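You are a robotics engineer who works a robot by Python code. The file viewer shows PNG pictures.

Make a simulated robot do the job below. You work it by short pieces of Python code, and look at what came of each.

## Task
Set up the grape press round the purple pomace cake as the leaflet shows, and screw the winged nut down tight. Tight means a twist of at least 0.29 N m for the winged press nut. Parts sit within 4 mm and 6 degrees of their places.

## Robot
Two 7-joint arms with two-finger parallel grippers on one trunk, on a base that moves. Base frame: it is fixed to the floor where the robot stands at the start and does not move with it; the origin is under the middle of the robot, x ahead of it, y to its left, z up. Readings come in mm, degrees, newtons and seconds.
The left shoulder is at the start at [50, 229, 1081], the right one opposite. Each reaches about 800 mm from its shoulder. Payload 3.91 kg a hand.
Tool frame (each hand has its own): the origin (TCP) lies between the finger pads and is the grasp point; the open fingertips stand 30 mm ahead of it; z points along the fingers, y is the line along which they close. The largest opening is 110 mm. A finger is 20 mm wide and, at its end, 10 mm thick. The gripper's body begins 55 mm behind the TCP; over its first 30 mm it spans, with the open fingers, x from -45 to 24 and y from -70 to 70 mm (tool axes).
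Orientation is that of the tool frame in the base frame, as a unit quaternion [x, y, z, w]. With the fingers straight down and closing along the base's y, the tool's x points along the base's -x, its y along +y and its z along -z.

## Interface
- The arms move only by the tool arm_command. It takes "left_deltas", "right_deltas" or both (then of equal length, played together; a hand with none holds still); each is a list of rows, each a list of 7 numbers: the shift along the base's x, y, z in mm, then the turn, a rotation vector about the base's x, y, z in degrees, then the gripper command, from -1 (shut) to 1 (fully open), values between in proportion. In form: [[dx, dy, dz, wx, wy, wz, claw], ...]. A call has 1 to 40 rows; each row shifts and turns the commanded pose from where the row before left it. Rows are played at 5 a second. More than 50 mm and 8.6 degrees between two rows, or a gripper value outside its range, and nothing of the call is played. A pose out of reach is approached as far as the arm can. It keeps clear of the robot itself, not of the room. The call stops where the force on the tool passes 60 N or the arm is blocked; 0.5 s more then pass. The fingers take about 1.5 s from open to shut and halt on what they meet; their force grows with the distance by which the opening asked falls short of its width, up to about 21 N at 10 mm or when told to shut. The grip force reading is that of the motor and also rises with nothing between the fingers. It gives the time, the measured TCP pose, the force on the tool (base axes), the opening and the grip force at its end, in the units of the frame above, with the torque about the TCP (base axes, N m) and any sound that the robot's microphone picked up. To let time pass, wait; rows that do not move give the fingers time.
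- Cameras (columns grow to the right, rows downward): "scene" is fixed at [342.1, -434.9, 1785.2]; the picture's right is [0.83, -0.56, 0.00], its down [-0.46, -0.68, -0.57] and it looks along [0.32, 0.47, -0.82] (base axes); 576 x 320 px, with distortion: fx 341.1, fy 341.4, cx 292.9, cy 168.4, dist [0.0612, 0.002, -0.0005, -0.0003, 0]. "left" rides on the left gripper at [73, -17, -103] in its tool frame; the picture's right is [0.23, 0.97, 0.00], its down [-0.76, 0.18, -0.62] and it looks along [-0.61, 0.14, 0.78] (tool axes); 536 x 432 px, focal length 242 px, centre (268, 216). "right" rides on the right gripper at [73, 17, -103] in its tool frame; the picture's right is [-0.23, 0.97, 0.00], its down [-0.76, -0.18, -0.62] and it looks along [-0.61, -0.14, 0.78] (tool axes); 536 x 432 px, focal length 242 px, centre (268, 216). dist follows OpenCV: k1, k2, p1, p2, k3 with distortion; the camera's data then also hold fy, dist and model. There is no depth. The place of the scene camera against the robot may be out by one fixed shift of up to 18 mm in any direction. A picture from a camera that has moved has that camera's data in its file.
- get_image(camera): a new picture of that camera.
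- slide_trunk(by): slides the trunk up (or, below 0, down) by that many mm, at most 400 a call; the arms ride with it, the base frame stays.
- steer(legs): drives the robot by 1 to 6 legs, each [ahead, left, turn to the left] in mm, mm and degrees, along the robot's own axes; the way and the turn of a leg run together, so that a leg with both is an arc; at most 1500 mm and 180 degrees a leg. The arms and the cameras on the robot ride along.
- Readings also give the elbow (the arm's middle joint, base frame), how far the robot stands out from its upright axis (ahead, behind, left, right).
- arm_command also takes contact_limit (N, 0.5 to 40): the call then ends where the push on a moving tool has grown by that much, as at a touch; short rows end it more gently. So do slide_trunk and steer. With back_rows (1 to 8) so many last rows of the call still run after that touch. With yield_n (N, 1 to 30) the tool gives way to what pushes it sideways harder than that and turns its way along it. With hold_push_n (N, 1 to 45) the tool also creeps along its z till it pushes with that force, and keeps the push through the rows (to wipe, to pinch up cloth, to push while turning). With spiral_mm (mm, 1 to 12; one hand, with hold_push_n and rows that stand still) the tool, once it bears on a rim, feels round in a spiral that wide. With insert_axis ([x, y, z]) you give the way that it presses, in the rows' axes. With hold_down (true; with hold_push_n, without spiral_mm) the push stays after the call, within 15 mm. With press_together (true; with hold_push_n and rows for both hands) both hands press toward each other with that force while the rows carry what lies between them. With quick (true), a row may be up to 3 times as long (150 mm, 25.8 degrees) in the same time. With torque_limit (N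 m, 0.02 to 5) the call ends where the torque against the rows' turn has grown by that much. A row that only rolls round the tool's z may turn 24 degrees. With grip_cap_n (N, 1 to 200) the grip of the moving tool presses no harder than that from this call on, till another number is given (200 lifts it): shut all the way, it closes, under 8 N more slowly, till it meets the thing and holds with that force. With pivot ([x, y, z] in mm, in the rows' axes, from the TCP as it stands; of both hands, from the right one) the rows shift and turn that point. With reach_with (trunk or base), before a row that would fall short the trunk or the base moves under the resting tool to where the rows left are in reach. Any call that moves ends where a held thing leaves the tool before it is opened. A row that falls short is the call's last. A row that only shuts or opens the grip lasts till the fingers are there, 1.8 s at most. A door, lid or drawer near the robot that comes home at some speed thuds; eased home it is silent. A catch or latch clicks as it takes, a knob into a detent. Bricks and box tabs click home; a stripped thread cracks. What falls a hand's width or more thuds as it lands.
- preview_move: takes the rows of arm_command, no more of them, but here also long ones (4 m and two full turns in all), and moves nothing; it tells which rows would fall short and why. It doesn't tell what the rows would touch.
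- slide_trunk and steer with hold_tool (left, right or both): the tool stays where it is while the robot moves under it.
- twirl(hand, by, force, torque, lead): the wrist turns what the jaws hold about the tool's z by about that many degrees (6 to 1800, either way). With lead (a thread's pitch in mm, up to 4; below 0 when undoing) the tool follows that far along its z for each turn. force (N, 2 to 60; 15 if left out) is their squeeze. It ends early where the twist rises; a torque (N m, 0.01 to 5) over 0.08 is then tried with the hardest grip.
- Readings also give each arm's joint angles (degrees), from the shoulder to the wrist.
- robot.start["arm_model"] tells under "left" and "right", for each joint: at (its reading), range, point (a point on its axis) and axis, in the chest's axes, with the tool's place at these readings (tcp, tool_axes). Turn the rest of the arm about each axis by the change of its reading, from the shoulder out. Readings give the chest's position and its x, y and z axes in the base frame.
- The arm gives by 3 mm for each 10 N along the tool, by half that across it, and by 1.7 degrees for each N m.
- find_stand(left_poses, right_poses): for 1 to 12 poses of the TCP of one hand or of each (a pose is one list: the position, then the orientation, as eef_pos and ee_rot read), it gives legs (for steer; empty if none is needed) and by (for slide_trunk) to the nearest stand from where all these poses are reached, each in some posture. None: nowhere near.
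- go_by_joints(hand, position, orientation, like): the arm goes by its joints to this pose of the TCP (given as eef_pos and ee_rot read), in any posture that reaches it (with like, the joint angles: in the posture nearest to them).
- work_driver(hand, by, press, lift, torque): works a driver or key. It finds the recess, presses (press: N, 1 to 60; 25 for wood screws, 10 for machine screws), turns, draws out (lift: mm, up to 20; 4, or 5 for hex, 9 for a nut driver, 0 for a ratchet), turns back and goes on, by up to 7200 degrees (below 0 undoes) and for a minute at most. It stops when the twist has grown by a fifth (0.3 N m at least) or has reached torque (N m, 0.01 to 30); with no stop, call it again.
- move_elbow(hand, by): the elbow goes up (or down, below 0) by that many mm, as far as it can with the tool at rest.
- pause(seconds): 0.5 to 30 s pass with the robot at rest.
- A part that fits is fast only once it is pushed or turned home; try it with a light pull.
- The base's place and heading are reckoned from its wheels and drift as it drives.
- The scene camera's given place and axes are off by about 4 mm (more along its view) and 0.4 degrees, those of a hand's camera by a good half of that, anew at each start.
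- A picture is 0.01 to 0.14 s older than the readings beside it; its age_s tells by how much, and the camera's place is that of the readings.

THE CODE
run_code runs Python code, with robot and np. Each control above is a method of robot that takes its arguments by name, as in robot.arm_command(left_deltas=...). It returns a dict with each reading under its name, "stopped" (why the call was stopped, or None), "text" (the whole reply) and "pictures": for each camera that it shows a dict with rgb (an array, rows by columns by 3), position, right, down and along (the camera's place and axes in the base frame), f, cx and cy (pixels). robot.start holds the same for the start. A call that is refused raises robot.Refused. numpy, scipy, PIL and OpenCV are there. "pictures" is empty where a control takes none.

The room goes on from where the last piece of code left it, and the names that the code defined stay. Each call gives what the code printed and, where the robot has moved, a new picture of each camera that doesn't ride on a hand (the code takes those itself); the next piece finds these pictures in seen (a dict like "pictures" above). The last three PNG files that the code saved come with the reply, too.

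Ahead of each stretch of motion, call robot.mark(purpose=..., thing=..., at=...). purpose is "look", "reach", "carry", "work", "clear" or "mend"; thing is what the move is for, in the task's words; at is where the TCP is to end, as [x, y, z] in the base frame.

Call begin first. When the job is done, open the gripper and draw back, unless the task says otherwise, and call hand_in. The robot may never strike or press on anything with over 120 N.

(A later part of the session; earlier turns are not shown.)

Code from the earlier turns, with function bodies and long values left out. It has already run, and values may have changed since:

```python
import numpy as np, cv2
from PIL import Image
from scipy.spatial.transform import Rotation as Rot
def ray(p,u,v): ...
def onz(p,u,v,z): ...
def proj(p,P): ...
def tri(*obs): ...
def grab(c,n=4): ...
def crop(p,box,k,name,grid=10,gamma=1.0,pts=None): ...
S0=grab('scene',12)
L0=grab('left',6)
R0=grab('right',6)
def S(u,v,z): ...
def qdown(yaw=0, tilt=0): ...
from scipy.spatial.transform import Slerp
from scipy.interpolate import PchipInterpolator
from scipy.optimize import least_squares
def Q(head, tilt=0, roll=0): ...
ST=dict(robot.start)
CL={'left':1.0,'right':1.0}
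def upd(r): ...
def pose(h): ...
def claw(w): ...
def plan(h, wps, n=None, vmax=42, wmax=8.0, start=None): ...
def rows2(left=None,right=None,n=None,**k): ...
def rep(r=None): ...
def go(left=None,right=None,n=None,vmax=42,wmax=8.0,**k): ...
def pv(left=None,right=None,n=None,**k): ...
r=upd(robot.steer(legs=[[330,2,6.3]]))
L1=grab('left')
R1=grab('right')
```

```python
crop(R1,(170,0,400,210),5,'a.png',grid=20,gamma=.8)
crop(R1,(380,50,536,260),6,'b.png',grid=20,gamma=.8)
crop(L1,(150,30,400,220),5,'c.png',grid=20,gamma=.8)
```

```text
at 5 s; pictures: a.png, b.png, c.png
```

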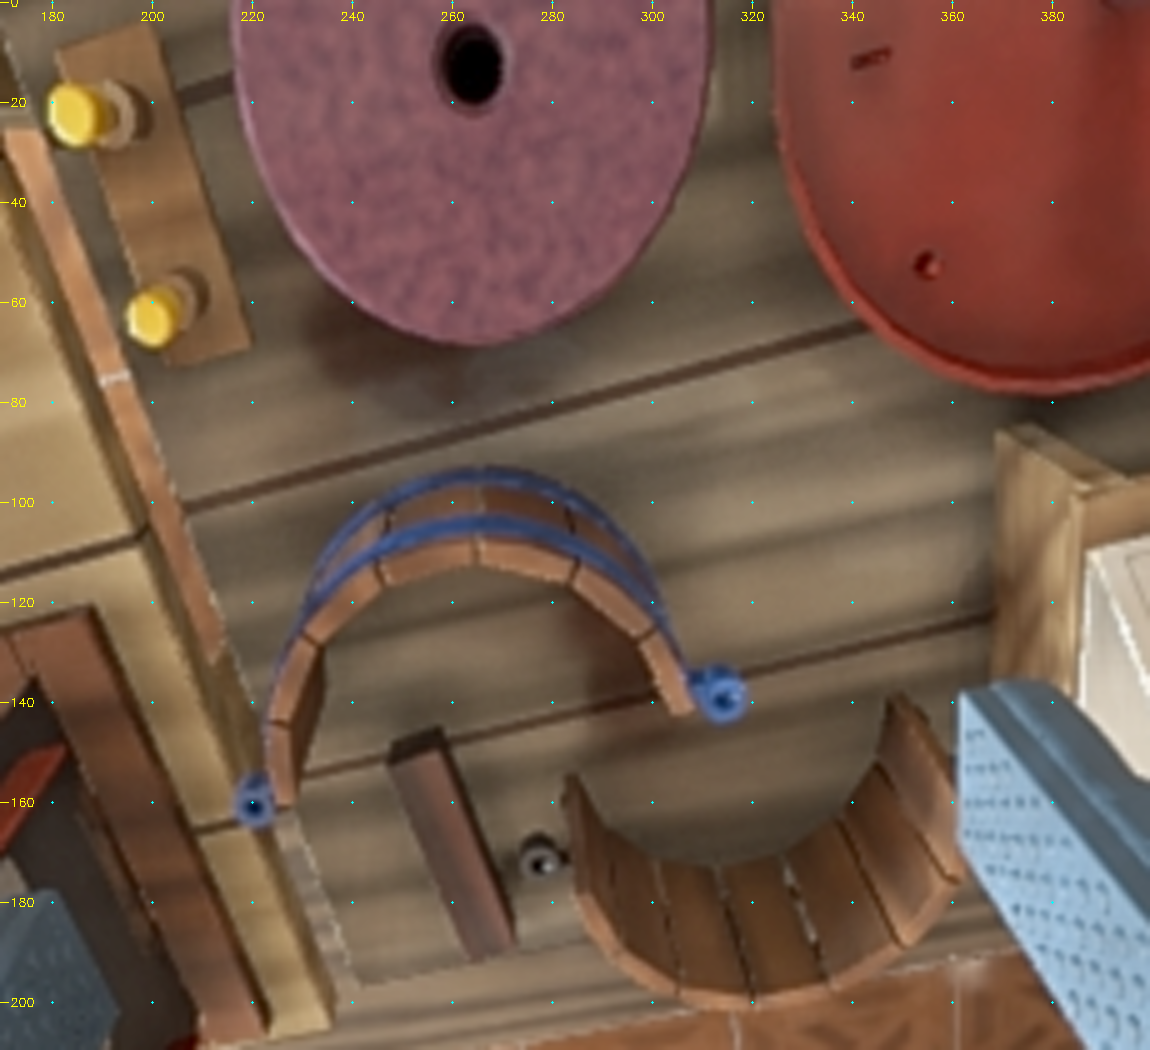

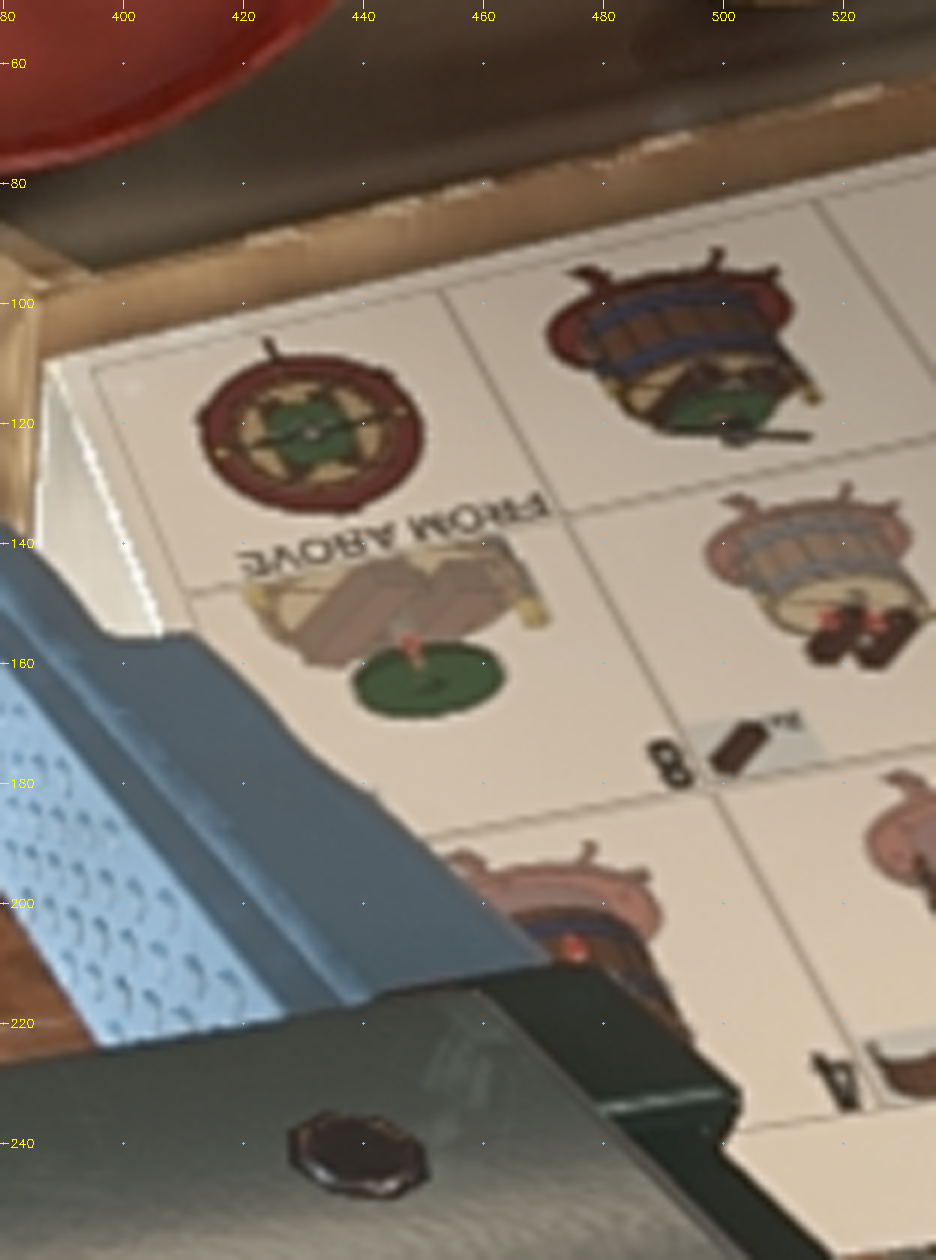

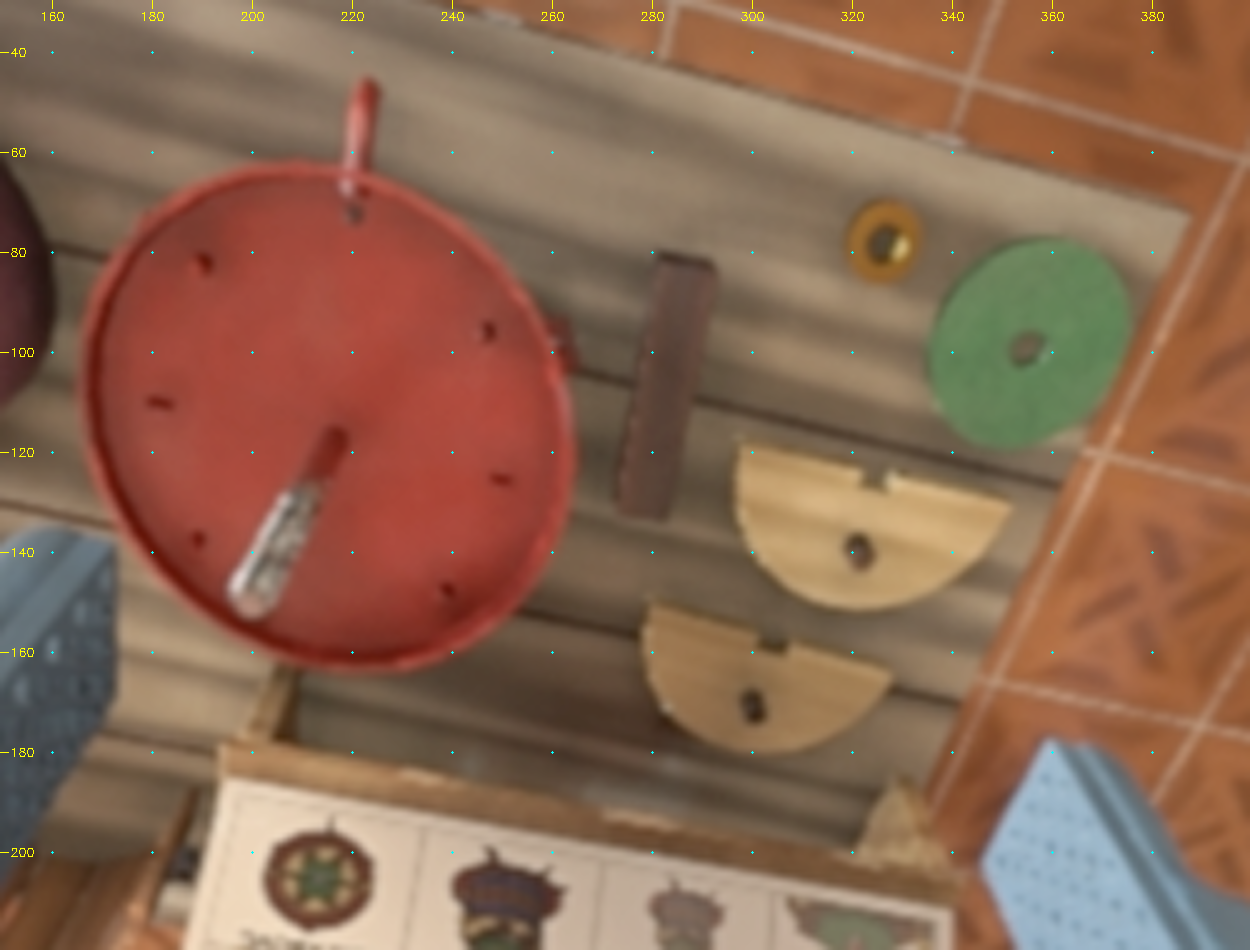

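```python
print('leaf BR',tri((R1,387,110),(L1,194.7,185.2)),tri((S0,348,143),(L1,194.7,185.2),(R1,387,110)))
print('leaf BL',tri((S0,270.5,81),(L1,340,211.5)))
print('cake',tri((R1,263.7,12.5),(L1,108,89)),tri((R1,263.7,12.5),(S0,348.5,218)),tri((L1,108,89),(S0,348.5,218)))
print('spin top',tri((S0,306.8,141.5),(L1,199.8,150)),'foot',tri((S0,305.3,177),(L1,216.3,117.5)))
print('stud FR',tri((R1,355,52.5),(L1,189.5,137.5)),tri((S0,333,178.5),(L1,189.5,137.5)))
print('rib R',tri((R1,343.7,11.3),(L1,181.7,110.2)),tri((S0,322.4,192.7),(L1,181.7,110.2)))
print('blue eyes',tri((R1,314,139.3),(S0,384,165)),tri((R1,220.2,160.5),(S0,438,208)),tri((R1,220.2,160.5),(L1,57.5,168.5)))
print('black eye',tri((R1,277.5,171.5),(S0,418.5,175)))
print('blue top mid',tri((R1,265,110),(S0,390,196)),'black top mid',tri((R1,320.3,199.5),(S0,405.5,134.5)))
print('pins',tri((R1,184,22.5),(S0,377,258.5)),tri((R1,199.3,64),(S0,390.8,245)))
def rect(p,O,U,V,W,H,k):
    xs,ys=np.meshgrid(np.arange(int(W*k))/k,np.arange(int(H*k))/k)
    P=np.array(O,float)+xs[...,None]*np.array(U,float)+ys[...,None]*np.array(V,float)
    D=P-p['position'];Z=D@p['along'];x=D@p['right']/Z;y=D@p['down']/Z
    if 'dist' in p:
        r2=x*x+y*y;d=p['dist'];g=1+d[0]*r2+d[1]*r2*r2
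        x,y=x*g+2*d[2]*x*y+d[3]*(r2+2*x*x),y*g+d[2]*(r2+2*y*y)+2*d[3]*x*y
    u=p['cx']+p['f']*x;v=p['cy']+p.get('fy',p['f'])*y;u[Z<=0]=-99
    return cv2.remap(p['rgb'],u.astype('f4'),v.astype('f4'),cv2.INTER_CUBIC)
BL=onz(S0,270.5,81,850);BR=onz(S0,348,143,850);TL=onz(S0,299.5,2,1120)
U=(BR-BL)/np.linalg.norm(BR-BL);V=(BL-TL)/np.linalg.norm(BL-TL);print(BL,BR,TL,U@V)
Image.fromarray(rect(S0,TL,U,V,435,315,3)).save('a.png')
Image.fromarray(rect(R1,TL+U*170,U,V,270,320,4)).save('b.png')
```

```text
leaf BR (array([900.3,  64.5, 888.5]), [1.4, 1.4]) (array([901.2,  64.1, 889.6]), [2.4, 2.5, 0.8])
leaf BL (array([859.1, 491.5, 868.4]), [3.4, 3.4])
cake (array([ 733.4, -149.6,  875. ]), [3.3, 3.3]) (array([ 735.7, -147.4,  870.1]), [0.2, 0.2]) (array([ 730.6, -150.1,  878.9]), [1.1, 1.1])
spin top (array([ 736.8,   74.7, 1001.6]), [0.2, 0.2]) foot (array([734.4,  73.1, 812.1]), [2.6, 2.6])
stud FR (array([810.5,  17.4, 809.2]), [2.0, 2.0]) (array([810.6,  16.3, 809.8]), [2.0, 2.0])
rib R (array([746.2, -10.2, 812.2]), [2.8, 2.8]) (array([744.4, -11.2, 816.3]), [1.9, 1.9])
blue eyes (array([942.7, -70.3, 888. ]), [0.2, 0.2]) (array([ 969.9, -271.9,  881.9]), [0.3, 0.3]) (array([ 960.3, -267.2,  900.8]), [0.8, 0.8])
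black eye (array([1020.6, -151.4,  864.8]), [1.3, 1.3])
blue top mid (array([ 877.8, -163.8,  886.4]), [2.1, 2.1]) black top mid (array([ 993.5,  -76.2, 1015.3]), [7.6, 7.6])
pins (array([ 732.3, -282.2,  846.3]), [0.7, 0.7]) (array([ 793.2, -274.1,  844.8]), [0.8, 0.8])
[873.52034969 512.1455745  850.        ] [928.83621254  86.32901038 850.        ] [1020.8934576   526.71219959 1120.        ] -0.014742139005189695
at 5 s; pictures: a.png, b.png
```

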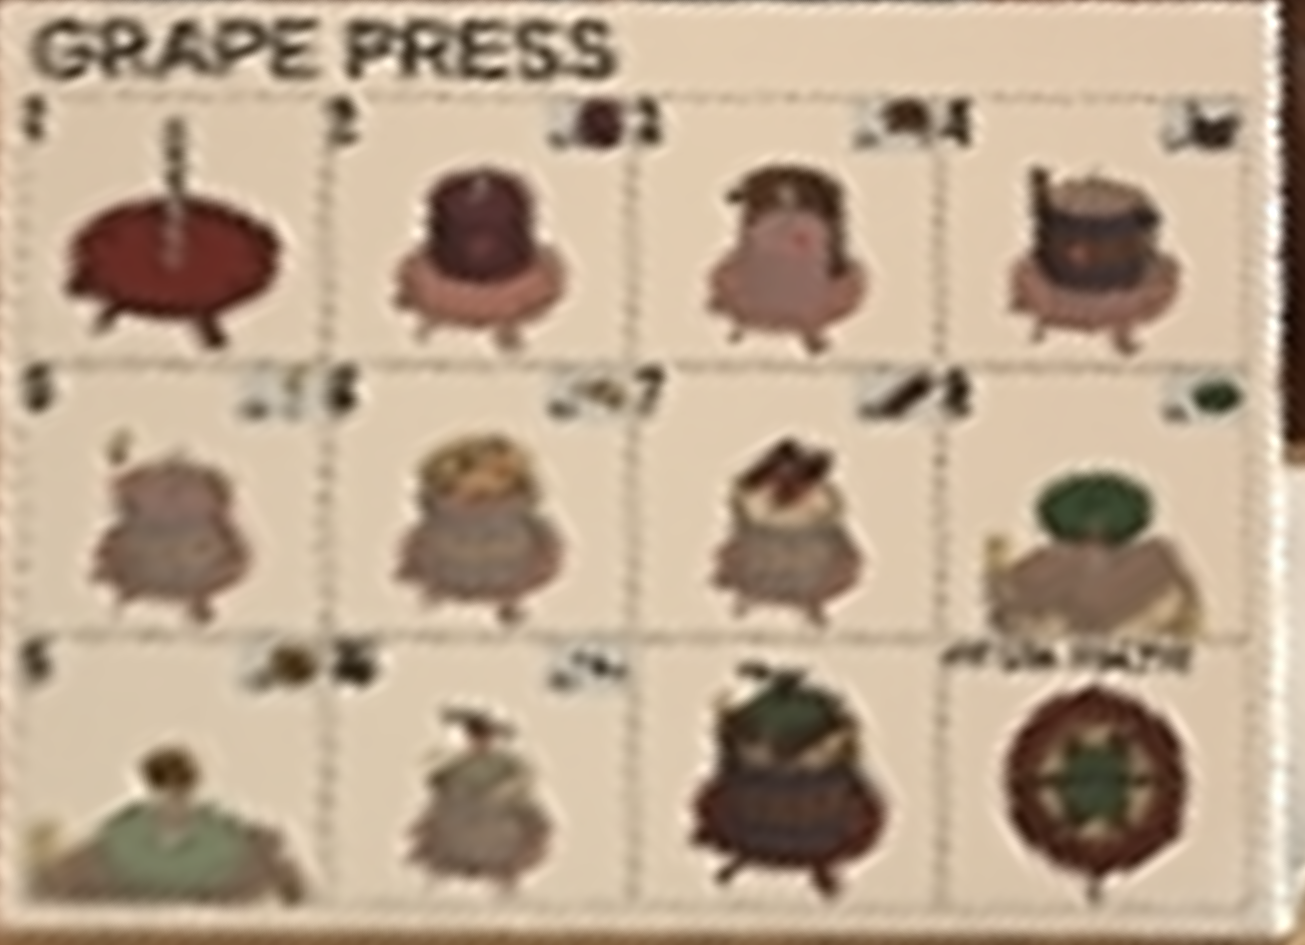

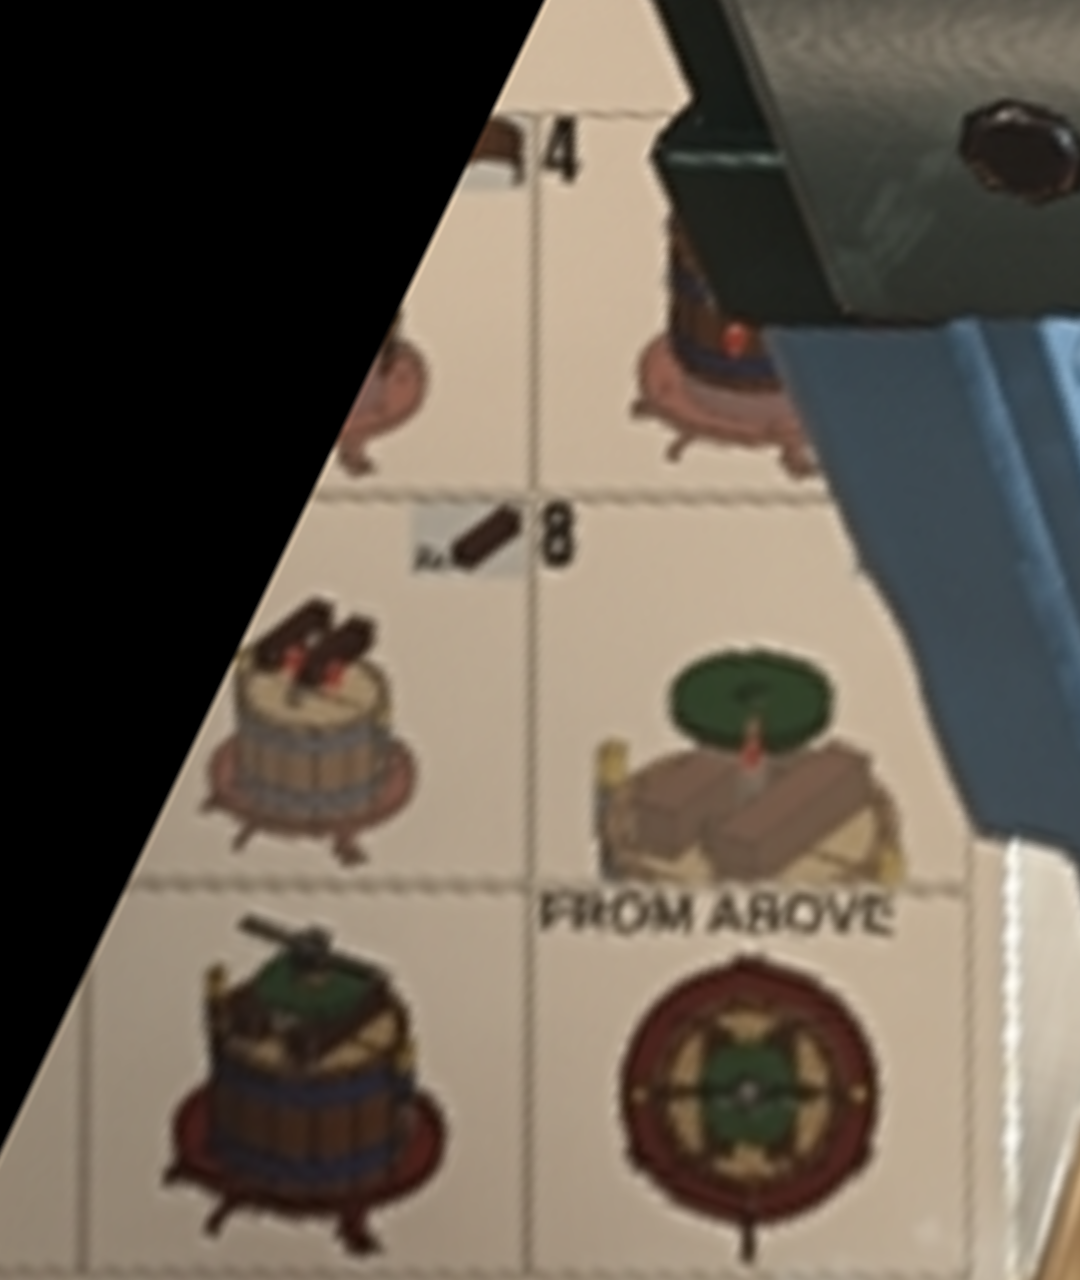

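```python
def dirv(a): return np.array([np.cos(np.radians(a)),np.sin(np.radians(a)),0])
Z=np.array([0,0,1.])
def cakepose(c,z,d,ax=116,tilt=30):
    c=np.array([c[0],c[1],z],float)
    return (c+d*dirv(ax),Q(ax-180,tilt),1.0),(c-d*dirv(ax),Q(ax,tilt),1.0)
l,r=cakepose((735,-148),1060,92)
l2,r2=cakepose((735,-148),863,88)
l3,r3=cakepose((735,-148),863,71)
pv(left=[l],right=[r])
pv(left=[l,l2,l3],right=[r,r2,r3])
l4,r4=cakepose((735,-148),1115,71)
l5,r5=cakepose((736,74),1115,71)
l6,r6=cakepose((736,74),905,71)
def longrows(h,wps):
    p,q=pose(h);o=[]
    for P,R_,c in wps:
        o.append([float(x) for x in list(P-p)+list((R_*q.inv()).as_rotvec(degrees=True))+[c]]);p,q=np.array(P,float),R_
    return o
print(robot.preview_move(left_deltas=longrows('left',[l,l2,l3,l4,l5,l6]),right_deltas=longrows('right',[r,r2,r3,r4,r5,r6])))
```

```text
17 rows: every row is in reach
24 rows: every row is in reach
{'stopped': None, 'text': 'every row is in reach', 'every row is in reach': '', 'pictures': {}}
at 5 s; pictures: scene
```

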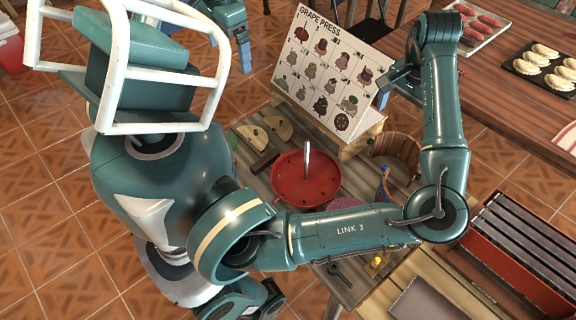

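```python
MOUNT={}
for h,p in(('left',L1),('right',R1)):
    t,q=pose(h)
    MOUNT[h]=(q.inv().apply(p['position']-t),q.inv().apply(np.array([p['right'],p['down'],p['along']])))
    print(MOUNT[h])
def camat(h,t,q):
    o,M=MOUNT[h];A=q.apply(M)
    return dict(position=np.array(t,float)+q.apply(o),right=A[0],down=A[1],along=A[2],f=241.5,cx=268.,cy=216.)
PTS=np.array([[736,74,1002],[736,74,810],[735,-148,870],[745,-11,812],[726,159,812],[942,-70,888]])
for s in(.3,.4,.5,.6,1):
    for h,w in(('left',l),('right',r)):
        t,q=pose(h);t=t+(w[0]-t)*s;q=Slerp([0,1],Rot.concatenate([q,w[1]]))(s)
        print(s,h,t.round(),proj(camat(h,t,q),PTS).round().astype(int).tolist())
```

```text
(array([  71.9038014 ,  -18.40334131, -104.55510687]), array([[ 0.22897236,  0.97348244,  0.00118228],
       [-0.76029477,  0.17958923, -0.62424819],
       [-0.60785125,  0.14200248,  0.78124739]]))
(array([  73.02333362,   15.36746627, -102.57798851]), array([[-0.22723968,  0.97383099,  0.00167137],
       [-0.76218532, -0.17673876, -0.62276577],
       [-0.60632347, -0.14286167,  0.78228661]]))
0.3 left [ 614.   94. 1259.] [[214, 163], [237, 138], [149, 41], [208, 109], [263, 165], [113, 150]]
0.3 right [ 810. -174. 1203.] [[466, -73], [377, -6], [255, 66], [329, 30], [430, -48], [347, 161]]
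0.4 left [ 625.   71. 1231.] [[217, 175], [241, 151], [170, 35], [217, 115], [262, 182], [106, 137]]
0.4 right [ 805. -182. 1183.] [[465, -98], [372, -9], [255, 79], [327, 34], [423, -59], [362, 163]]
0.5 left [ 637.   48. 1202.] [[217, 189], [241, 165], [192, 35], [224, 125], [257, 200], [99, 124]]
0.5 right [ 800. -190. 1162.] [[462, -130], [366, -12], [257, 91], [325, 37], [414, -70], [378, 162]]
0.6 left [ 648.   25. 1174.] [[213, 207], [238, 180], [214, 42], [228, 137], [248, 219], [93, 110]]
0.6 right [ 795. -198. 1142.] [[456, -167], [360, -17], [260, 101], [323, 38], [403, -83], [396, 157]]
1 left [ 695.  -65. 1060.] [[109, 307], [175, 241], [267, 114], [202, 194], [149, 288], [65, 39]]
1 right [ 775. -231. 1060.] [[355, -366], [320, -45], [273, 116], [309, 26], [332, -127], [479, 82]]
at 5 s; pictures: none, as the robot has not moved
```

```python
for h,sg in(('left',-1),('right',1)):
    MOUNT[h]=(np.array([73,17*sg,-103.]),MOUNT[h][1])
def grab(c,n=4):
    rs=[robot.get_image(camera=c) for i in range(n)]
    q=dict(rs[-1]['pictures'][c]); q['rgb']=np.mean([a['pictures'][c]['rgb'].astype(float) for a in rs[1:]],0).round().astype(np.uint8)
    q['cam']=c
    if c!='scene' and c+'_eef_pos' in rs[-1]: upd(rs[-1])
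    if c!='scene': q['tcp'],q['rot']=pose(c)
    return q
for p,c in((S0,'scene'),(L0,'left'),(L1,'left'),(R0,'right'),(R1,'right')): p['cam']=c
def part(h,w,s):
    t,q=pose(h);return (t+(w[0]-t)*s,Slerp([0,1],Rot.concatenate([q,w[1]]))(s),w[2])
robot.mark(purpose='reach',thing='purple pomace cake',at=[766,-212,863])
go(left=[part('left',l,.47)],right=[part('right',r,.47)])
L2=grab('left');R2=grab('right')
print(robot.get_image(camera='left')['text'])
go(left=[l],right=[r])
L3=grab('left');R3=grab('right')
crop(L2,(60,0,400,240),3,'a.png',grid=20,gamma=.8)
Image.fromarray(np.vstack([R2['rgb'][:260],R3['rgb'][:260]])).resize((1072,1040),Image.BICUBIC).save('b.png')
crop(L3,(0,0,536,280),2,'c.png',grid=0,gamma=.8)
```

```text
stopped: None | t 7.1
left [ 634.6   52.7 1208.9] z [-0.023 -0.274 -0.962] x [-0.543 -0.804  0.242] F [-1.0, 0.4, -1.1] T [0.02, 0.0, -0.01] w 110.0 0.1 
   J [119.2, 26.3, -87.9, 115.2, -56.7, 76.6, -40.1] elb [588.2, 399.8, 1372.4]
right [ 802.4 -188.4 1167.1] z [-0.179  0.181 -0.967] x [-0.88   0.411  0.239] F [0.6, 0.9, -0.5] T [-0.02, 0.02, -0.01] w 110.1 0.0 
   J [109.5, 54.7, -95.0, 93.3, -63.1, 99.5, -105.8] elb [617.4, -422.6, 1294.6]
base [328.6, 15.6, 6.8] chest [329.6, 18.3, 1230.8]
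>> left joints allow a turn about the tool's z of: [140.0, -260.0]
>> right joints allow a turn about the tool's z of: [290.0, -70.0]
taken
stopped: None | t 9.5
left [ 693.5  -64.9 1060.4] z [ 0.22  -0.443 -0.869] x [ 0.381 -0.781  0.495] F [0.5, 0.2, 0.8] T [-0.02, -0.02, -0.02] w 110.0 0.0 
   J [113.7, 4.9, -111.6, 110.8, -93.6, 39.7, 40.0] elb [634.2, 295.3, 1347.2]
right [ 774.3 -231.6 1060.3] z [-0.224  0.45  -0.864] x [-0.375  0.779  0.503] F [0.0, 0.2, 1.3] T [0.01, 0.0, -0.03] w 110.1 0.0 
   J [98.7, 70.3, -101.8, 99.1, -57.6, 82.1, -83.8] elb [557.2, -471.0, 1245.5]
base [328.6, 15.6, 6.8] chest [329.5, 18.2, 1230.8]
>> left joints allow a turn about the tool's z of: [210.0, -130.0]
>> right joints allow a turn about the tool's z of: [260.0, -90.0]
at 9 s; pictures: scene, a.png, b.png, c.png
```

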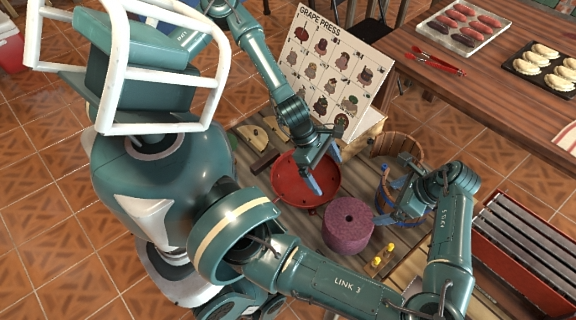

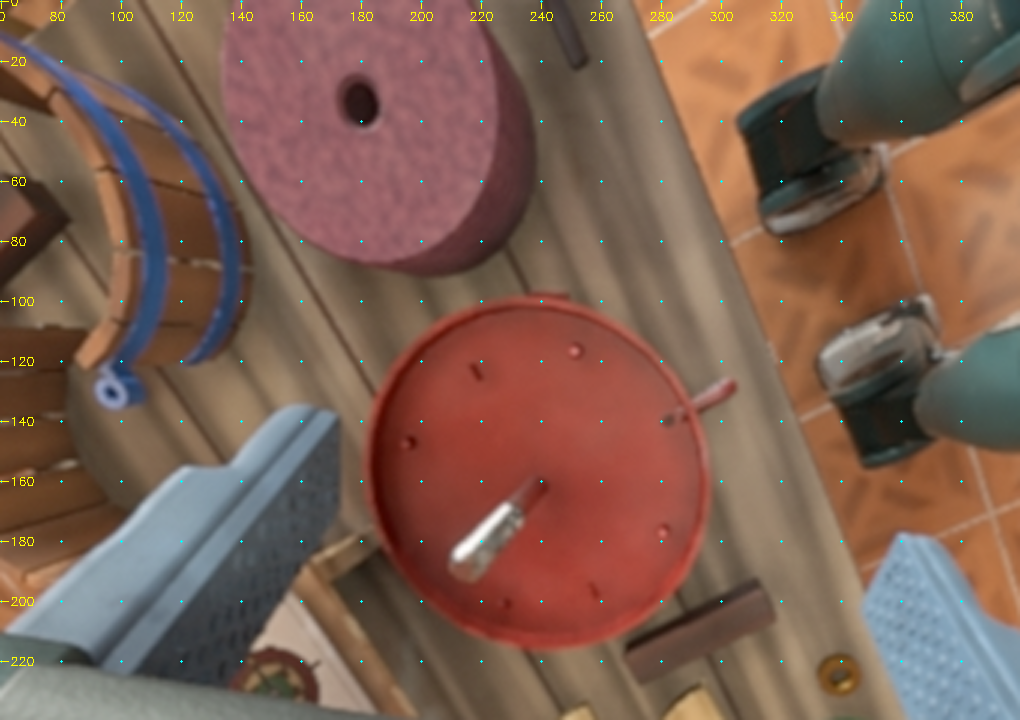

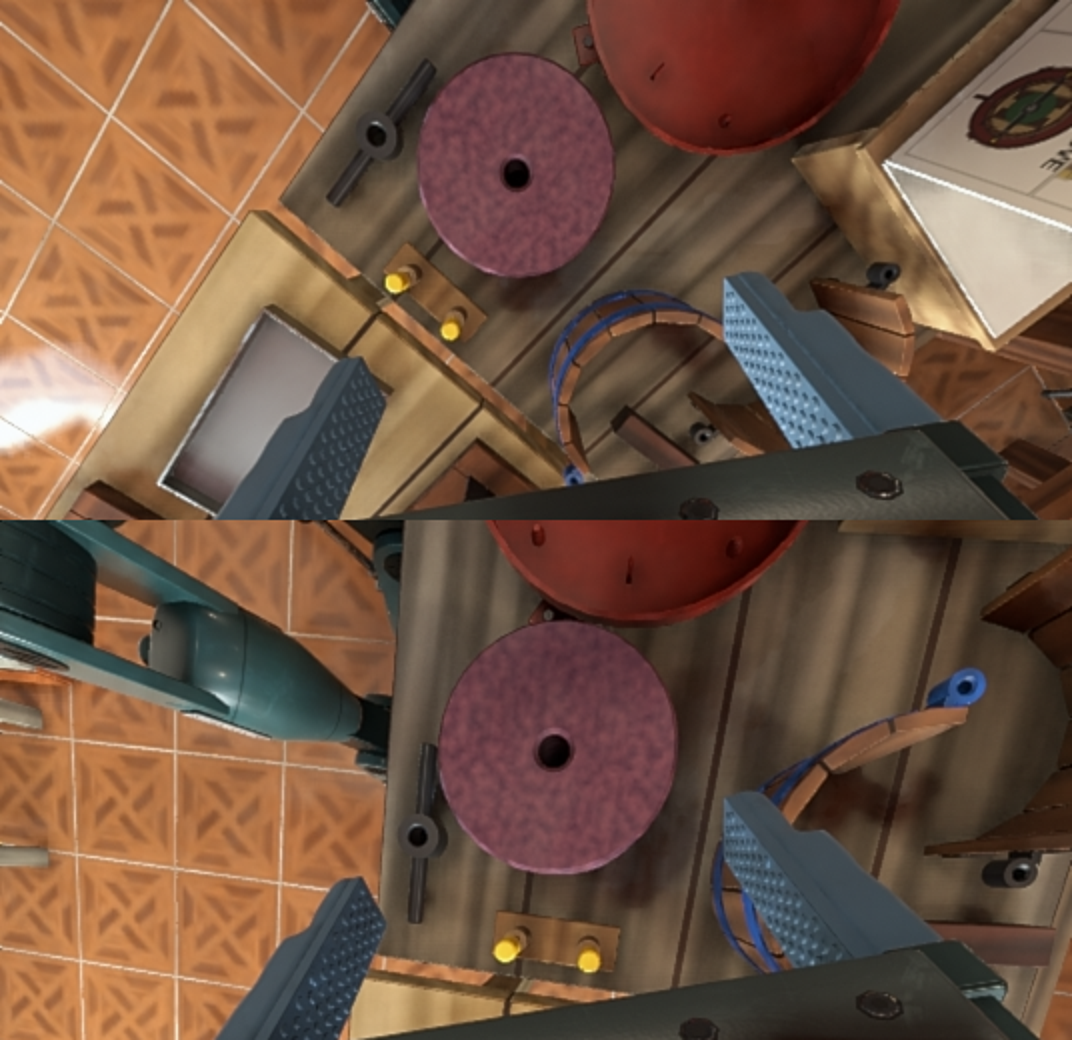

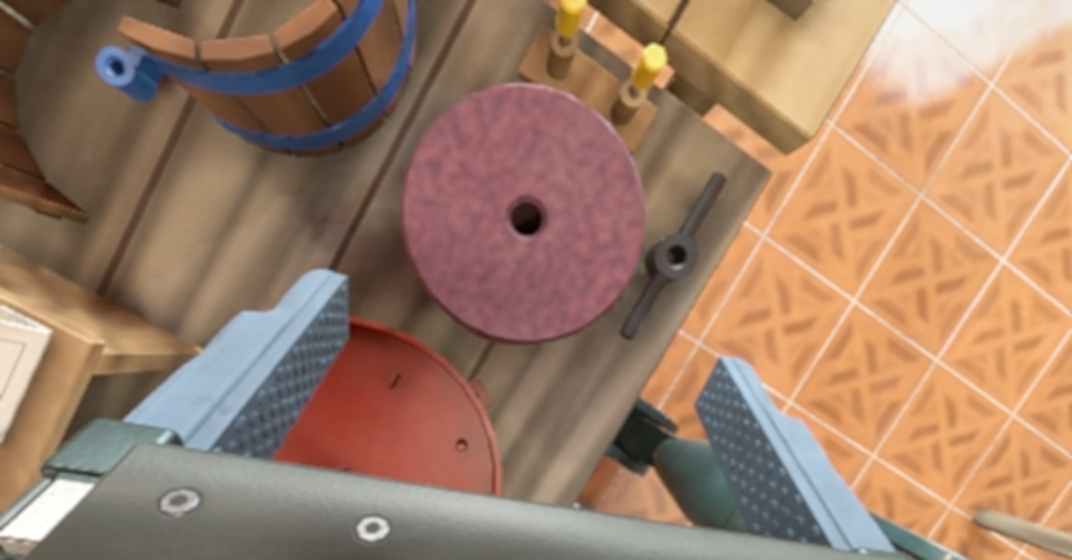

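```python
from scipy.ndimage import map_coordinates, gaussian_filter1d
def top(p,c,z,half,k):
    # plan view: up = +x, left = +y
    return rect(p,[c[0]+half,c[1]+half,z],[0,-1,0],[-1,0,0],2*half,2*half,k)
def montage(views,feats,name,half=18,k=4,gamma=.7):
    rows=[]
    for fn,P in feats.items():
        row=[]
        for vn,p in views.items():
            a=top(p,P,P[2],half,k);a=(255*(a/255.)**gamma).astype(np.uint8).copy();m=int(half*k)
            for d in range(-15,16,5):
                cv2.circle(a,(m+int(d*k),m),0,(0,255,0),-1);cv2.circle(a,(m,m+int(d*k)),0,(0,255,0),-1)
            cv2.circle(a,(m,m),1,(0,255,0),-1)
            cv2.putText(a,fn+' '+vn,(2,11),0,.4,(255,255,255),1);a[-1]=0;a[:,-1]=0;row.append(a)
        rows.append(np.hstack(row))
    Image.fromarray(np.vstack(rows)).save(name)
def fitcirc(p,c,z,r0,sr=3,angs=None,sign=0,it=3,fixr=False,chan=None):
    c=np.array(c[:2],float);angs=np.radians(np.arange(0,360,5) if angs is None else np.array(angs))
    img=p['rgb'].astype(float)
    for _ in range(it):
        rs=np.arange(max(r0-sr,.3),r0+sr,.1)
        P=np.stack([c[0]+np.outer(np.cos(angs),rs),c[1]+np.outer(np.sin(angs),rs),np.full((len(angs),len(rs)),z)],-1)
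        uv=proj(p,P.reshape(-1,3)).reshape(len(angs),len(rs),2)
        ok=((uv[...,0]>1)&(uv[...,0]<img.shape[1]-2)&(uv[...,1]>1)&(uv[...,1]<img.shape[0]-2)).all(1)
        if ok.sum()<6: return None
        I=np.stack([map_coordinates(img[...,j],[uv[...,1],uv[...,0]],order=3,mode='nearest') for j in range(3)],-1)
        G=np.gradient(I,axis=1)
        g=np.linalg.norm(G,axis=2) if sign==0 else sign*(G@np.array(chan if chan is not None else [1,1,1.]))
        j=g.argmax(1);ok&=(j>0)&(j<len(rs)-1)
        if ok.sum()<6: return None
        E=P[np.arange(len(angs)),j][ok][:,:2]
        f=lambda x:np.linalg.norm(E-x[:2],axis=1)-(r0 if fixr else x[2])
        s=least_squares(f,[c[0],c[1],r0],loss='cauchy',f_scale=.4);c=s.x[:2]
        if not fixr: r0=s.x[2]
    return np.r_[c,z].round(2),round(float(r0),2),round(float(np.median(abs(s.fun))),2),int(ok.sum())
VW=dict(S0=S0,L1=L1,L2=L2,L3=L3,R1=R1,R2=R2,R3=R3)
F={}
F['cake']=tri((L3,263,108),(R3,276.5,115.5),(L2,179,33.5),(R2,257.5,86.5))
F['nut']=tri((L3,338,127),(R3,208.3,157.5),(R2,187,66.3))
F['eyeL']=tri((L3,57.5,33),(R3,483,83),(L2,96.5,130.5),(R1,314,139.3))
F['ribR']=tri((L3,197.5,190),(R3,314.5,25),(L2,218.5,123.3),(R2,328,35))
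F['stNR']=tri((L3,230.5,222),(R3,268.7,8),(L2,251.5,116.7))
F['stFR']=tri((R2,362.5,60),(R3,367,13),(L2,195.7,147))
F['pin1']=tri((L3,327.5,27.5),(R3,252.5,214.5),(R2,197.5,141))
F['keyeR']=tri((R3,509,176.3),(R2,352.3,218),(R1,277.5,171.5))
for k,v in F.items(): print(k,v)
montage(VW,{k:v[0] for k,v in F.items()},'a.png')
for vn,p in VW.items(): print(vn,'cake',fitcirc(p,F['cake'][0],F['cake'][0][2],73,6),'tray',fitcirc(p,(736,74),828,120,8,sign=-1,chan=[1,-1,0]))
```

```text
cake (array([ 740. , -148.7,  880.2]), [2.8, 1.6, 4.1, 2.3])
nut (array([ 640.3, -217.9,  809.5]), [1.8, 1.7, 3.5])
eyeL (array([943.9, -71.5, 893.1]), [3.3, 2.3, 0.7, 2.9])
ribR (array([751.4, -11.6, 817.7]), [2.6, 2.2, 4.0, 2.7])
stNR (array([684.3,  -1.1, 812.1]), [2.0, 1.7, 3.6])
stFR (array([814.9,  14.8, 817.9]), [2.2, 1.9, 2.5])
pin1 (array([ 738.5, -276.6,  864.6]), [0.7, 1.4, 2.1])
keyeR (array([1018.2, -150.7,  873.8]), [2.6, 3.1, 3.2])
S0 cake (array([ 733.69, -150.  ,  880.2 ]), 73.92, 1.66, 71) tray (array([735.84,  71.79, 828.  ]), 121.31, 0.56, 69)
L1 cake (array([ 739.79, -147.99,  880.2 ]), 72.23, 2.84, 50) tray (array([731.71,  73.98, 828.  ]), 122.46, 0.39, 72)
L2 cake (array([ 736.9 , -151.07,  880.2 ]), 73.44, 0.31, 45) tray (array([738.05,  71.45, 828.  ]), 121.79, 0.3, 72)
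L3 cake (array([ 742.41, -148.32,  880.2 ]), 72.69, 0.22, 72) tray (array([742.15,  69.7 , 828.  ]), 117.22, 1.84, 67)
R1 cake (array([ 737.04, -148.15,  880.2 ]), 72.53, 0.32, 40) tray (array([737.63,  74.65, 828.  ]), 121.03, 0.21, 34)
R2 cake (array([ 739.52, -147.42,  880.2 ]), 72.75, 0.34, 72) tray (array([740.02,  75.24, 828.  ]), 121.08, 0.27, 32)
R3 cake (array([ 742.  , -149.64,  880.2 ]), 72.34, 0.53, 72) tray (array([743.13,  72.83, 828.  ]), 120.65, 0.28, 23)
at 9 s; pictures: a.png
```

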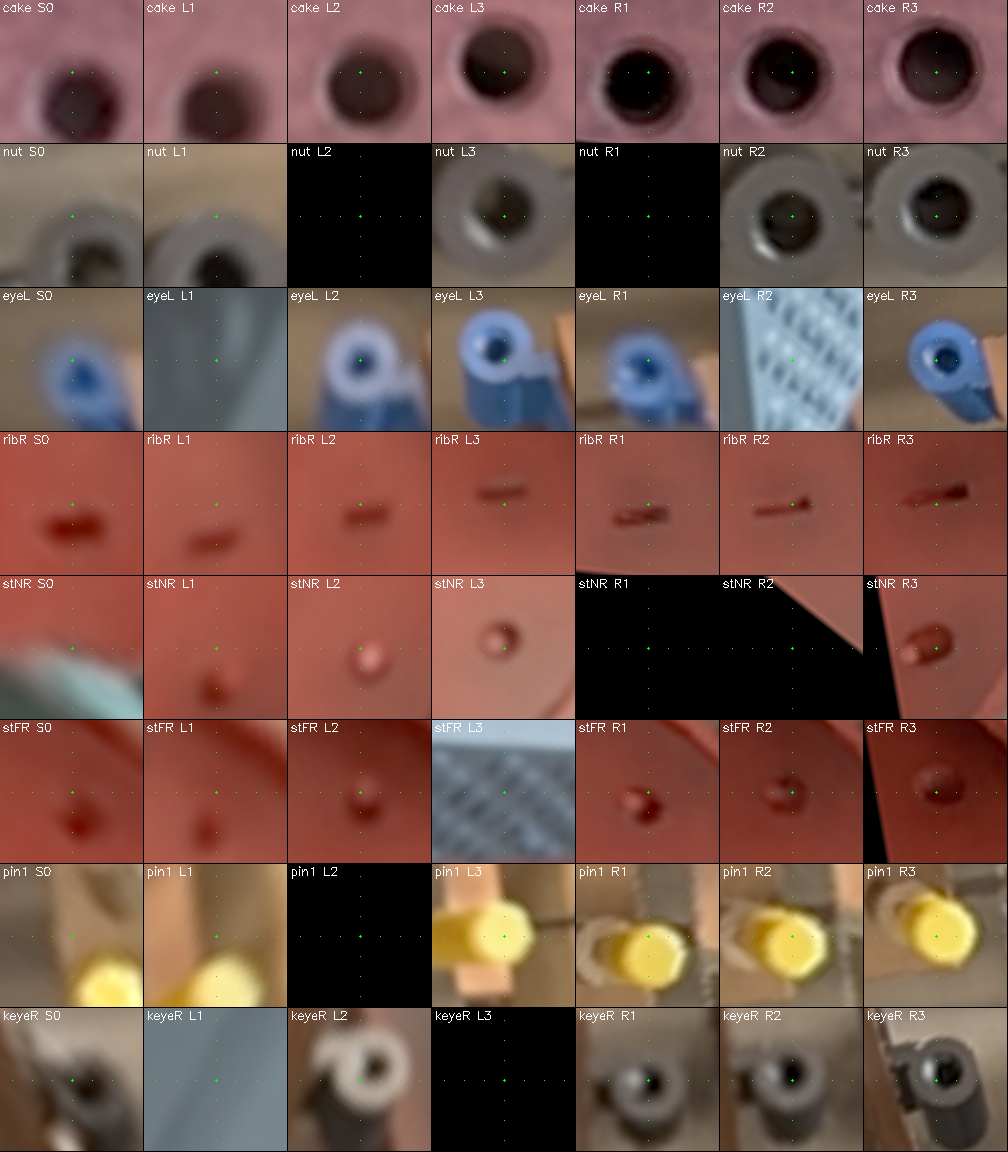

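```python
def handmask(p):
    m=np.zeros(p['rgb'].shape[:2],np.uint8)
    if p['cam']=='scene': m[:]=255;return m
    if p['cam']=='left': poly=[(2,2),(533,2),(533,300),(455,268),(400,200),(365,172),(343,198),(365,260),(140,222),(178,170),(178,130),(150,130),(110,152),(60,205),(2,205)]
    else: poly=[(2,2),(533,2),(533,205),(470,205),(420,150),(380,130),(357,132),(357,170),(388,218),(175,252),(197,200),(180,172),(130,205),(100,262),(2,300)]
    cv2.fillPoly(m,[np.array(poly,np.int32)],255);return m
def tracks(views,c,z,half,k,win,sr,nmax,thr=.88):
    T={};M={}
    for n,p in views.items():
        T[n]=cv2.GaussianBlur(cv2.cvtColor(top(p,c,z,half,k),cv2.COLOR_RGB2GRAY).astype('f4'),(0,0),1.0)
        q=dict(p);q['rgb']=p.get('mask',None) if p.get('mask',None) is not None else handmask(p)
        M[n]=cv2.erode((top(q,c,z,half,k)>250).astype('u1'),np.ones((2*win+5,2*win+5),'u1'))
        b=win+sr+1;M[n][:b]=0;M[n][-b:]=0;M[n][:,:b]=0;M[n][:,-b:]=0
    out=[];used=np.ones_like(M[n])
    for ref in views:
        pts=cv2.goodFeaturesToTrack(T[ref],nmax,.02,win*1.2,mask=M[ref]*used,blockSize=win)
        if pts is None: continue
        for x,y in pts[:,0].astype(int):
            t=T[ref][y-win:y+win+1,x-win:x+win+1];o={}
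            for n in views:
                if not M[n][y,x]: continue
                if n==ref: dx=dy=0
                else:
                    s=cv2.matchTemplate(T[n][y-win-sr:y+win+sr+1,x-win-sr:x+win+sr+1],t,cv2.TM_CCOEFF_NORMED)
                    j,i=np.unravel_index(s.argmax(),s.shape)
                    if s.max()<thr or min(i,j)<1 or max(i,j)>2*sr-1: continue
                    g=np.array([s[j,i+1]-s[j,i-1],s[j+1,i]-s[j-1,i]])/2
                    hxy=(s[j+1,i+1]+s[j-1,i-1]-s[j+1,i-1]-s[j-1,i+1])/4
                    H=np.array([[s[j,i+1]+s[j,i-1]-2*s[j,i],hxy],[hxy,s[j+1,i]+s[j-1,i]-2*s[j,i]]])
                    e=np.linalg.eigvalsh(-H)
                    if e[0]<.15*e[1]: continue
                    d=-np.linalg.solve(H,g);dx,dy=i-sr+d[0],j-sr+d[1]
                o[n]=proj(views[n],[c[0]+half-(y+dy)/k,c[1]+half-(x+dx)/k,z])[0]
            if len(o)>1: out.append((np.array([c[0]+half-y/k,c[1]+half-x/k,z]),o));cv2.circle(used,(int(x),int(y)),win,0,-1)
    return out
HV=dict(R3=R3,R2=R2,R1=R1,L3=L3,L2=L2,L1=L1)
TF=tracks(HV,(400,0),0,1300,.25,12,7,60,.85)
TT=tracks(HV,(800,50),778,450,.7,10,9,70)
TC=tracks(HV,(740,-148),879,85,1,12,11,15,.7)
TR=tracks(HV,(740,73),815,125,1,10,11,10,.8)
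for T in(TF,TT,TC,TR): print(len(T),{n:sum(n in o for P,o in T) for n in HV})
for n,p in HV.items():
    if 'tcp' in p:
        h=p['cam'];A=np.array([p['right'],p['down'],p['along']]);q=Rot.align_vectors(A,MOUNT[h][1])[0]
        print(n,(p['position']-q.apply(MOUNT[h][0])).round(1),p['tcp'],(q*p['rot'].inv()).as_rotvec(degrees=True).round(2))
print(l[0],r[0])
```

```text
43 {'R3': 15, 'R2': 26, 'R1': 14, 'L3': 26, 'L2': 4, 'L1': 1}
64 {'R3': 20, 'R2': 50, 'R1': 37, 'L3': 14, 'L2': 11, 'L1': 13}
59 {'R3': 53, 'R2': 54, 'R1': 30, 'L3': 50, 'L2': 39, 'L1': 36}
13 {'R3': 5, 'R2': 9, 'R1': 5, 'L3': 2, 'L2': 7, 'L1': 7}
R3 [ 774.5 -231.8 1060.9] [ 774.3 -231.6 1060.3] [-0.02 -0.12 -0.22]
R2 [ 803.6 -189.2 1168.5] [ 802.4 -188.4 1167.1] [-0.   -0.04 -0.06]
L3 [ 695.1  -64.4 1060.7] [ 693.5  -64.9 1060.4] [-0.01 -0.13 -0.02]
L2 [ 635.    52.4 1210.1] [ 634.6   52.7 1208.9] [ 0.02 -0.   -0.12]
[ 694.6698545   -65.31094774 1060.        ] [ 775.3301455  -230.68905226 1060.        ]
at 9 s; pictures: none, as the robot has not moved
```

```python
def adj(p,x):
    # x: rotvec (deg) and shift (mm) in the camera's axes
    q=dict(p);A=np.array([p['right'],p['down'],p['along']],float)
    u,_,vt=np.linalg.svd(A);A=u@vt
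    B=Rot.from_rotvec(x[:3],degrees=True).as_matrix().T@A
    q['right'],q['down'],q['along']=B;q['position']=p['position']+x[3:6]@A;return q
def fproj(p,P):
    D=P-p['position'];z=D@p['along'];return np.c_[p['cx']+p['f']*(D@p['right'])/z,p['cy']+p['f']*(D@p['down'])/z]
man={'cake':dict(L1=(72.5,110),L2=(77.5,87.5),L3=(69,63),R1=(64.5,87),R2=(67,75.5),R3=(73,66)),
'nut':dict(L1=(72,122),L3=(71,66),R2=(68,81),R3=(74,64)),
'eyeL':dict(L2=(73,72),L3=(64,58),R1=(69,78),R3=(80,69)),
'ribR':dict(L1=(70,110),L2=(78,84),L3=(70,62),R1=(65,84),R2=(63,77),R3=(73,66)),
'pin1':dict(L3=(69,66),R1=(77,94),R2=(75,83),R3=(81,71)),
'keyeR':dict(L2=(82,59),R1=(68,73),R2=(68,65),R3=(77,64))}
TM=[]
for fn,d in man.items():
    P=F[fn][0];TM.append((P,{n:proj(HV[n],P+[(72-y)/4,(72-x)/4,0])[0] for n,(x,y) in d.items()}))
def BA(views,groups,sv=(.06,.4),intr=False,verbose=True):
    names=list(views);pts=[(P,o,gi) for gi,(T,flat) in enumerate(groups) for P,o in T]
    N=len(pts);G=len(groups)
    idx={n:np.array([i for i,(P,o,g) in enumerate(pts) if n in o],int) for n in names}
    ob={n:np.array([pts[i][1][n] for i in idx[n]]).reshape(-1,2) for n in names}
    gi=np.array([g for P,o,g in pts]);fl=np.array([groups[g][1] for g in gi]);P0=np.array([P for P,o,g in pts],float)
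    nv=len(names)
    def res(x):
        m={'left':x[:6],'right':x[6:12]};it=x[12:16];v=x[16:16+6*nv].reshape(-1,6);gz=x[16+6*nv:16+6*nv+G];D=x[16+6*nv+G:].reshape(-1,3);P=P0+D
        out=[]
        for j,n in enumerate(names):
            q=adj(views[n],m[views[n]['cam']]+v[j]);q['cx']+=it[0];q['cy']+=it[1];q['f']+=it[2 if q['cam']=='left' else 3]
            e=(fproj(q,P[idx[n]])-ob[n])/.25;s=np.linalg.norm(e,axis=1,keepdims=True)+1e-9
            out.append((e*np.sqrt(2*np.log1p(s*s/2))/s).ravel())
        e=(D[:,2]-gz[gi])/fl;out.append(np.sign(e)*np.sqrt(2*np.log1p(e*e/2)));out.append(D[:,2]/60)
        out+=[x[:12]/np.tile([.2,.2,.2,2,2,2.5],2),it/(1 if intr else .01),(v/np.repeat(sv,3)).ravel(),gz/np.array([.5 if abs(T[0][0][2])<1 else 30 for T,f in groups])]
        return np.concatenate(out)
    s=least_squares(res,np.zeros(16+6*nv+G+3*N),x_scale='jac',max_nfev=40)
    x=s.x;cov=np.sqrt(np.diag(np.linalg.pinv(s.jac.T@s.jac)))
    if verbose:
        print('cost',s.cost,'n',len(s.fun));print('L',x[:6].round(2),'R',x[6:12].round(2),'intr',x[12:16].round(2));print('sd',cov[:16].round(2))
        for j,n in enumerate(names): print(n,x[16+6*j:22+6*j].round(2))
        print('planes',[round(groups[g][0][0][0][2]+x[16+6*nv+g],1) for g in range(G)])
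    return x,P0+x[16+6*nv+G:].reshape(-1,3)
import time;t0=time.time()
for intr in(False,True):
    x,P=BA(HV,[(TF,1.),(TT,1.),(TC[::2],.3),(TM,100.)],intr=intr);print(P[-6:].round(1),time.time()-t0)
```

```text
cost 348.96061408110967 n 1134
L [-0.29  0.09  0.27  0.92  1.58  3.73] R [-0.14 -0.04 -0.13 -0.82  1.82  0.07] intr [-0. -0.  0.  0.]
sd [0.07 0.07 0.12 0.69 0.62 1.26 0.07 0.07 0.12 0.68 0.82 1.22 0.01 0.01
 0.01 0.01]
R3 [-0.03 -0.04 -0.04  0.12  0.08 -0.02]
R2 [ 0.03  0.02  0.02 -0.45 -0.39  0.14]
R1 [-0.01  0.02  0.    0.3   0.39 -0.11]
L3 [-0.01 -0.02  0.06  0.2   0.05 -0.06]
L2 [ 0.02 -0.01 -0.06 -0.24 -0.06  0.08]
L1 [-0.03  0.04  0.03  0.08  0.07  0.07]
planes [np.float64(0.0), np.float64(768.3), np.float64(867.7), np.float64(874.6)]
[[ 738.8 -149.   866. ]
 [ 633.3 -222.3  788.7]
 [ 951.3  -69.4  879. ]
 [ 750.9   -8.1  804.9]
 [ 735.3 -286.2  843. ]
 [1028.8 -151.7  861.2]] 17.811929941177368
cost 345.5570186370308 n 1134
L [-0.23  0.01  0.23  0.6   1.45  3.82] R [-0.1  -0.12 -0.14 -1.09  1.9  -0.77] intr [-0.62 -0.22  0.31  0.69]
sd [0.09 0.07 0.12 0.74 0.62 1.34 0.09 0.08 0.12 0.7  0.84 1.3  0.24 0.33
 0.53 0.52]
R3 [-0.03 -0.03 -0.03  0.12  0.09 -0.07]
R2 [ 0.03  0.01  0.03 -0.46 -0.4   0.12]
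R1 [-0.01  0.01 -0.01  0.29  0.38 -0.07]
L3 [-0.   -0.03  0.05  0.2   0.08 -0.07]
L2 [ 0.01 -0.01 -0.05 -0.26 -0.05  0.1 ]
L1 [-0.02  0.04  0.02  0.08  0.03  0.07]
planes [np.float64(-0.0), np.float64(767.8), np.float64(867.4), np.float64(874.4)]
[[ 738.9 -149.   865.8]
 [ 633.4 -222.4  788.2]
 [ 951.8  -69.3  878.5]
 [ 750.9   -8.   804.4]
 [ 735.4 -286.4  842.2]
 [1029.1 -151.8  860.7]] 34.89415693283081
at 9 s; pictures: none, as the robot has not moved
```

```python
CAL={'left':x[:6].copy(),'right':x[6:12].copy()}
def cor(p):
    q=adj(p,CAL[p['cam']]);q['cx']=267.5;q['cy']=215.6;q['f']=241.8;return q
for n,p in HV.items():
    q=cor(p);print(n,fitcirc(q,(739,-149),867,75,3),fitcirc(q,(740,76),820,123,4,sign=-1,chan=[1,-1,0]))
CV={n:cor(p) for n,p in HV.items()}
Image.fromarray(np.hstack([top(CV[n],(740,76),803,140,2.5) for n in('L1','L2')])).save('a.png')
crop(L2,(195,145,260,205),14,'b.png',grid=5,gamma=.8,pts=None)
crop(L1,(180,105,235,160),14,'c.png',grid=5,gamma=.8,pts=None)
```

```text
R3 (array([ 739.25, -149.77,  867.  ]), 75.75, 0.54, 71) (array([741.14,  75.97, 820.  ]), 123.11, 0.28, 21)
R2 (array([ 739.81, -149.98,  867.  ]), 75.38, 0.35, 72) (array([740.68,  76.3 , 820.  ]), 123.15, 0.25, 32)
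R1 (array([ 739.08, -150.52,  867.  ]), 74.78, 0.31, 40) (array([740.46,  75.93, 820.  ]), 122.66, 0.24, 35)
L3 (array([ 739.12, -148.93,  867.  ]), 74.83, 0.29, 72) (array([740.45,  76.1 , 820.  ]), 121.48, 1.51, 58)
L2 (array([ 738.89, -148.79,  867.  ]), 74.82, 0.3, 48) (array([739.47,  78.24, 820.  ]), 123.15, 0.31, 72)
L1 (array([ 739.38, -149.82,  867.  ]), 74.95, 0.49, 72) (array([739.52,  78.58, 820.  ]), 123.88, 0.39, 72)
at 9 s; pictures: a.png, b.png, c.png
```

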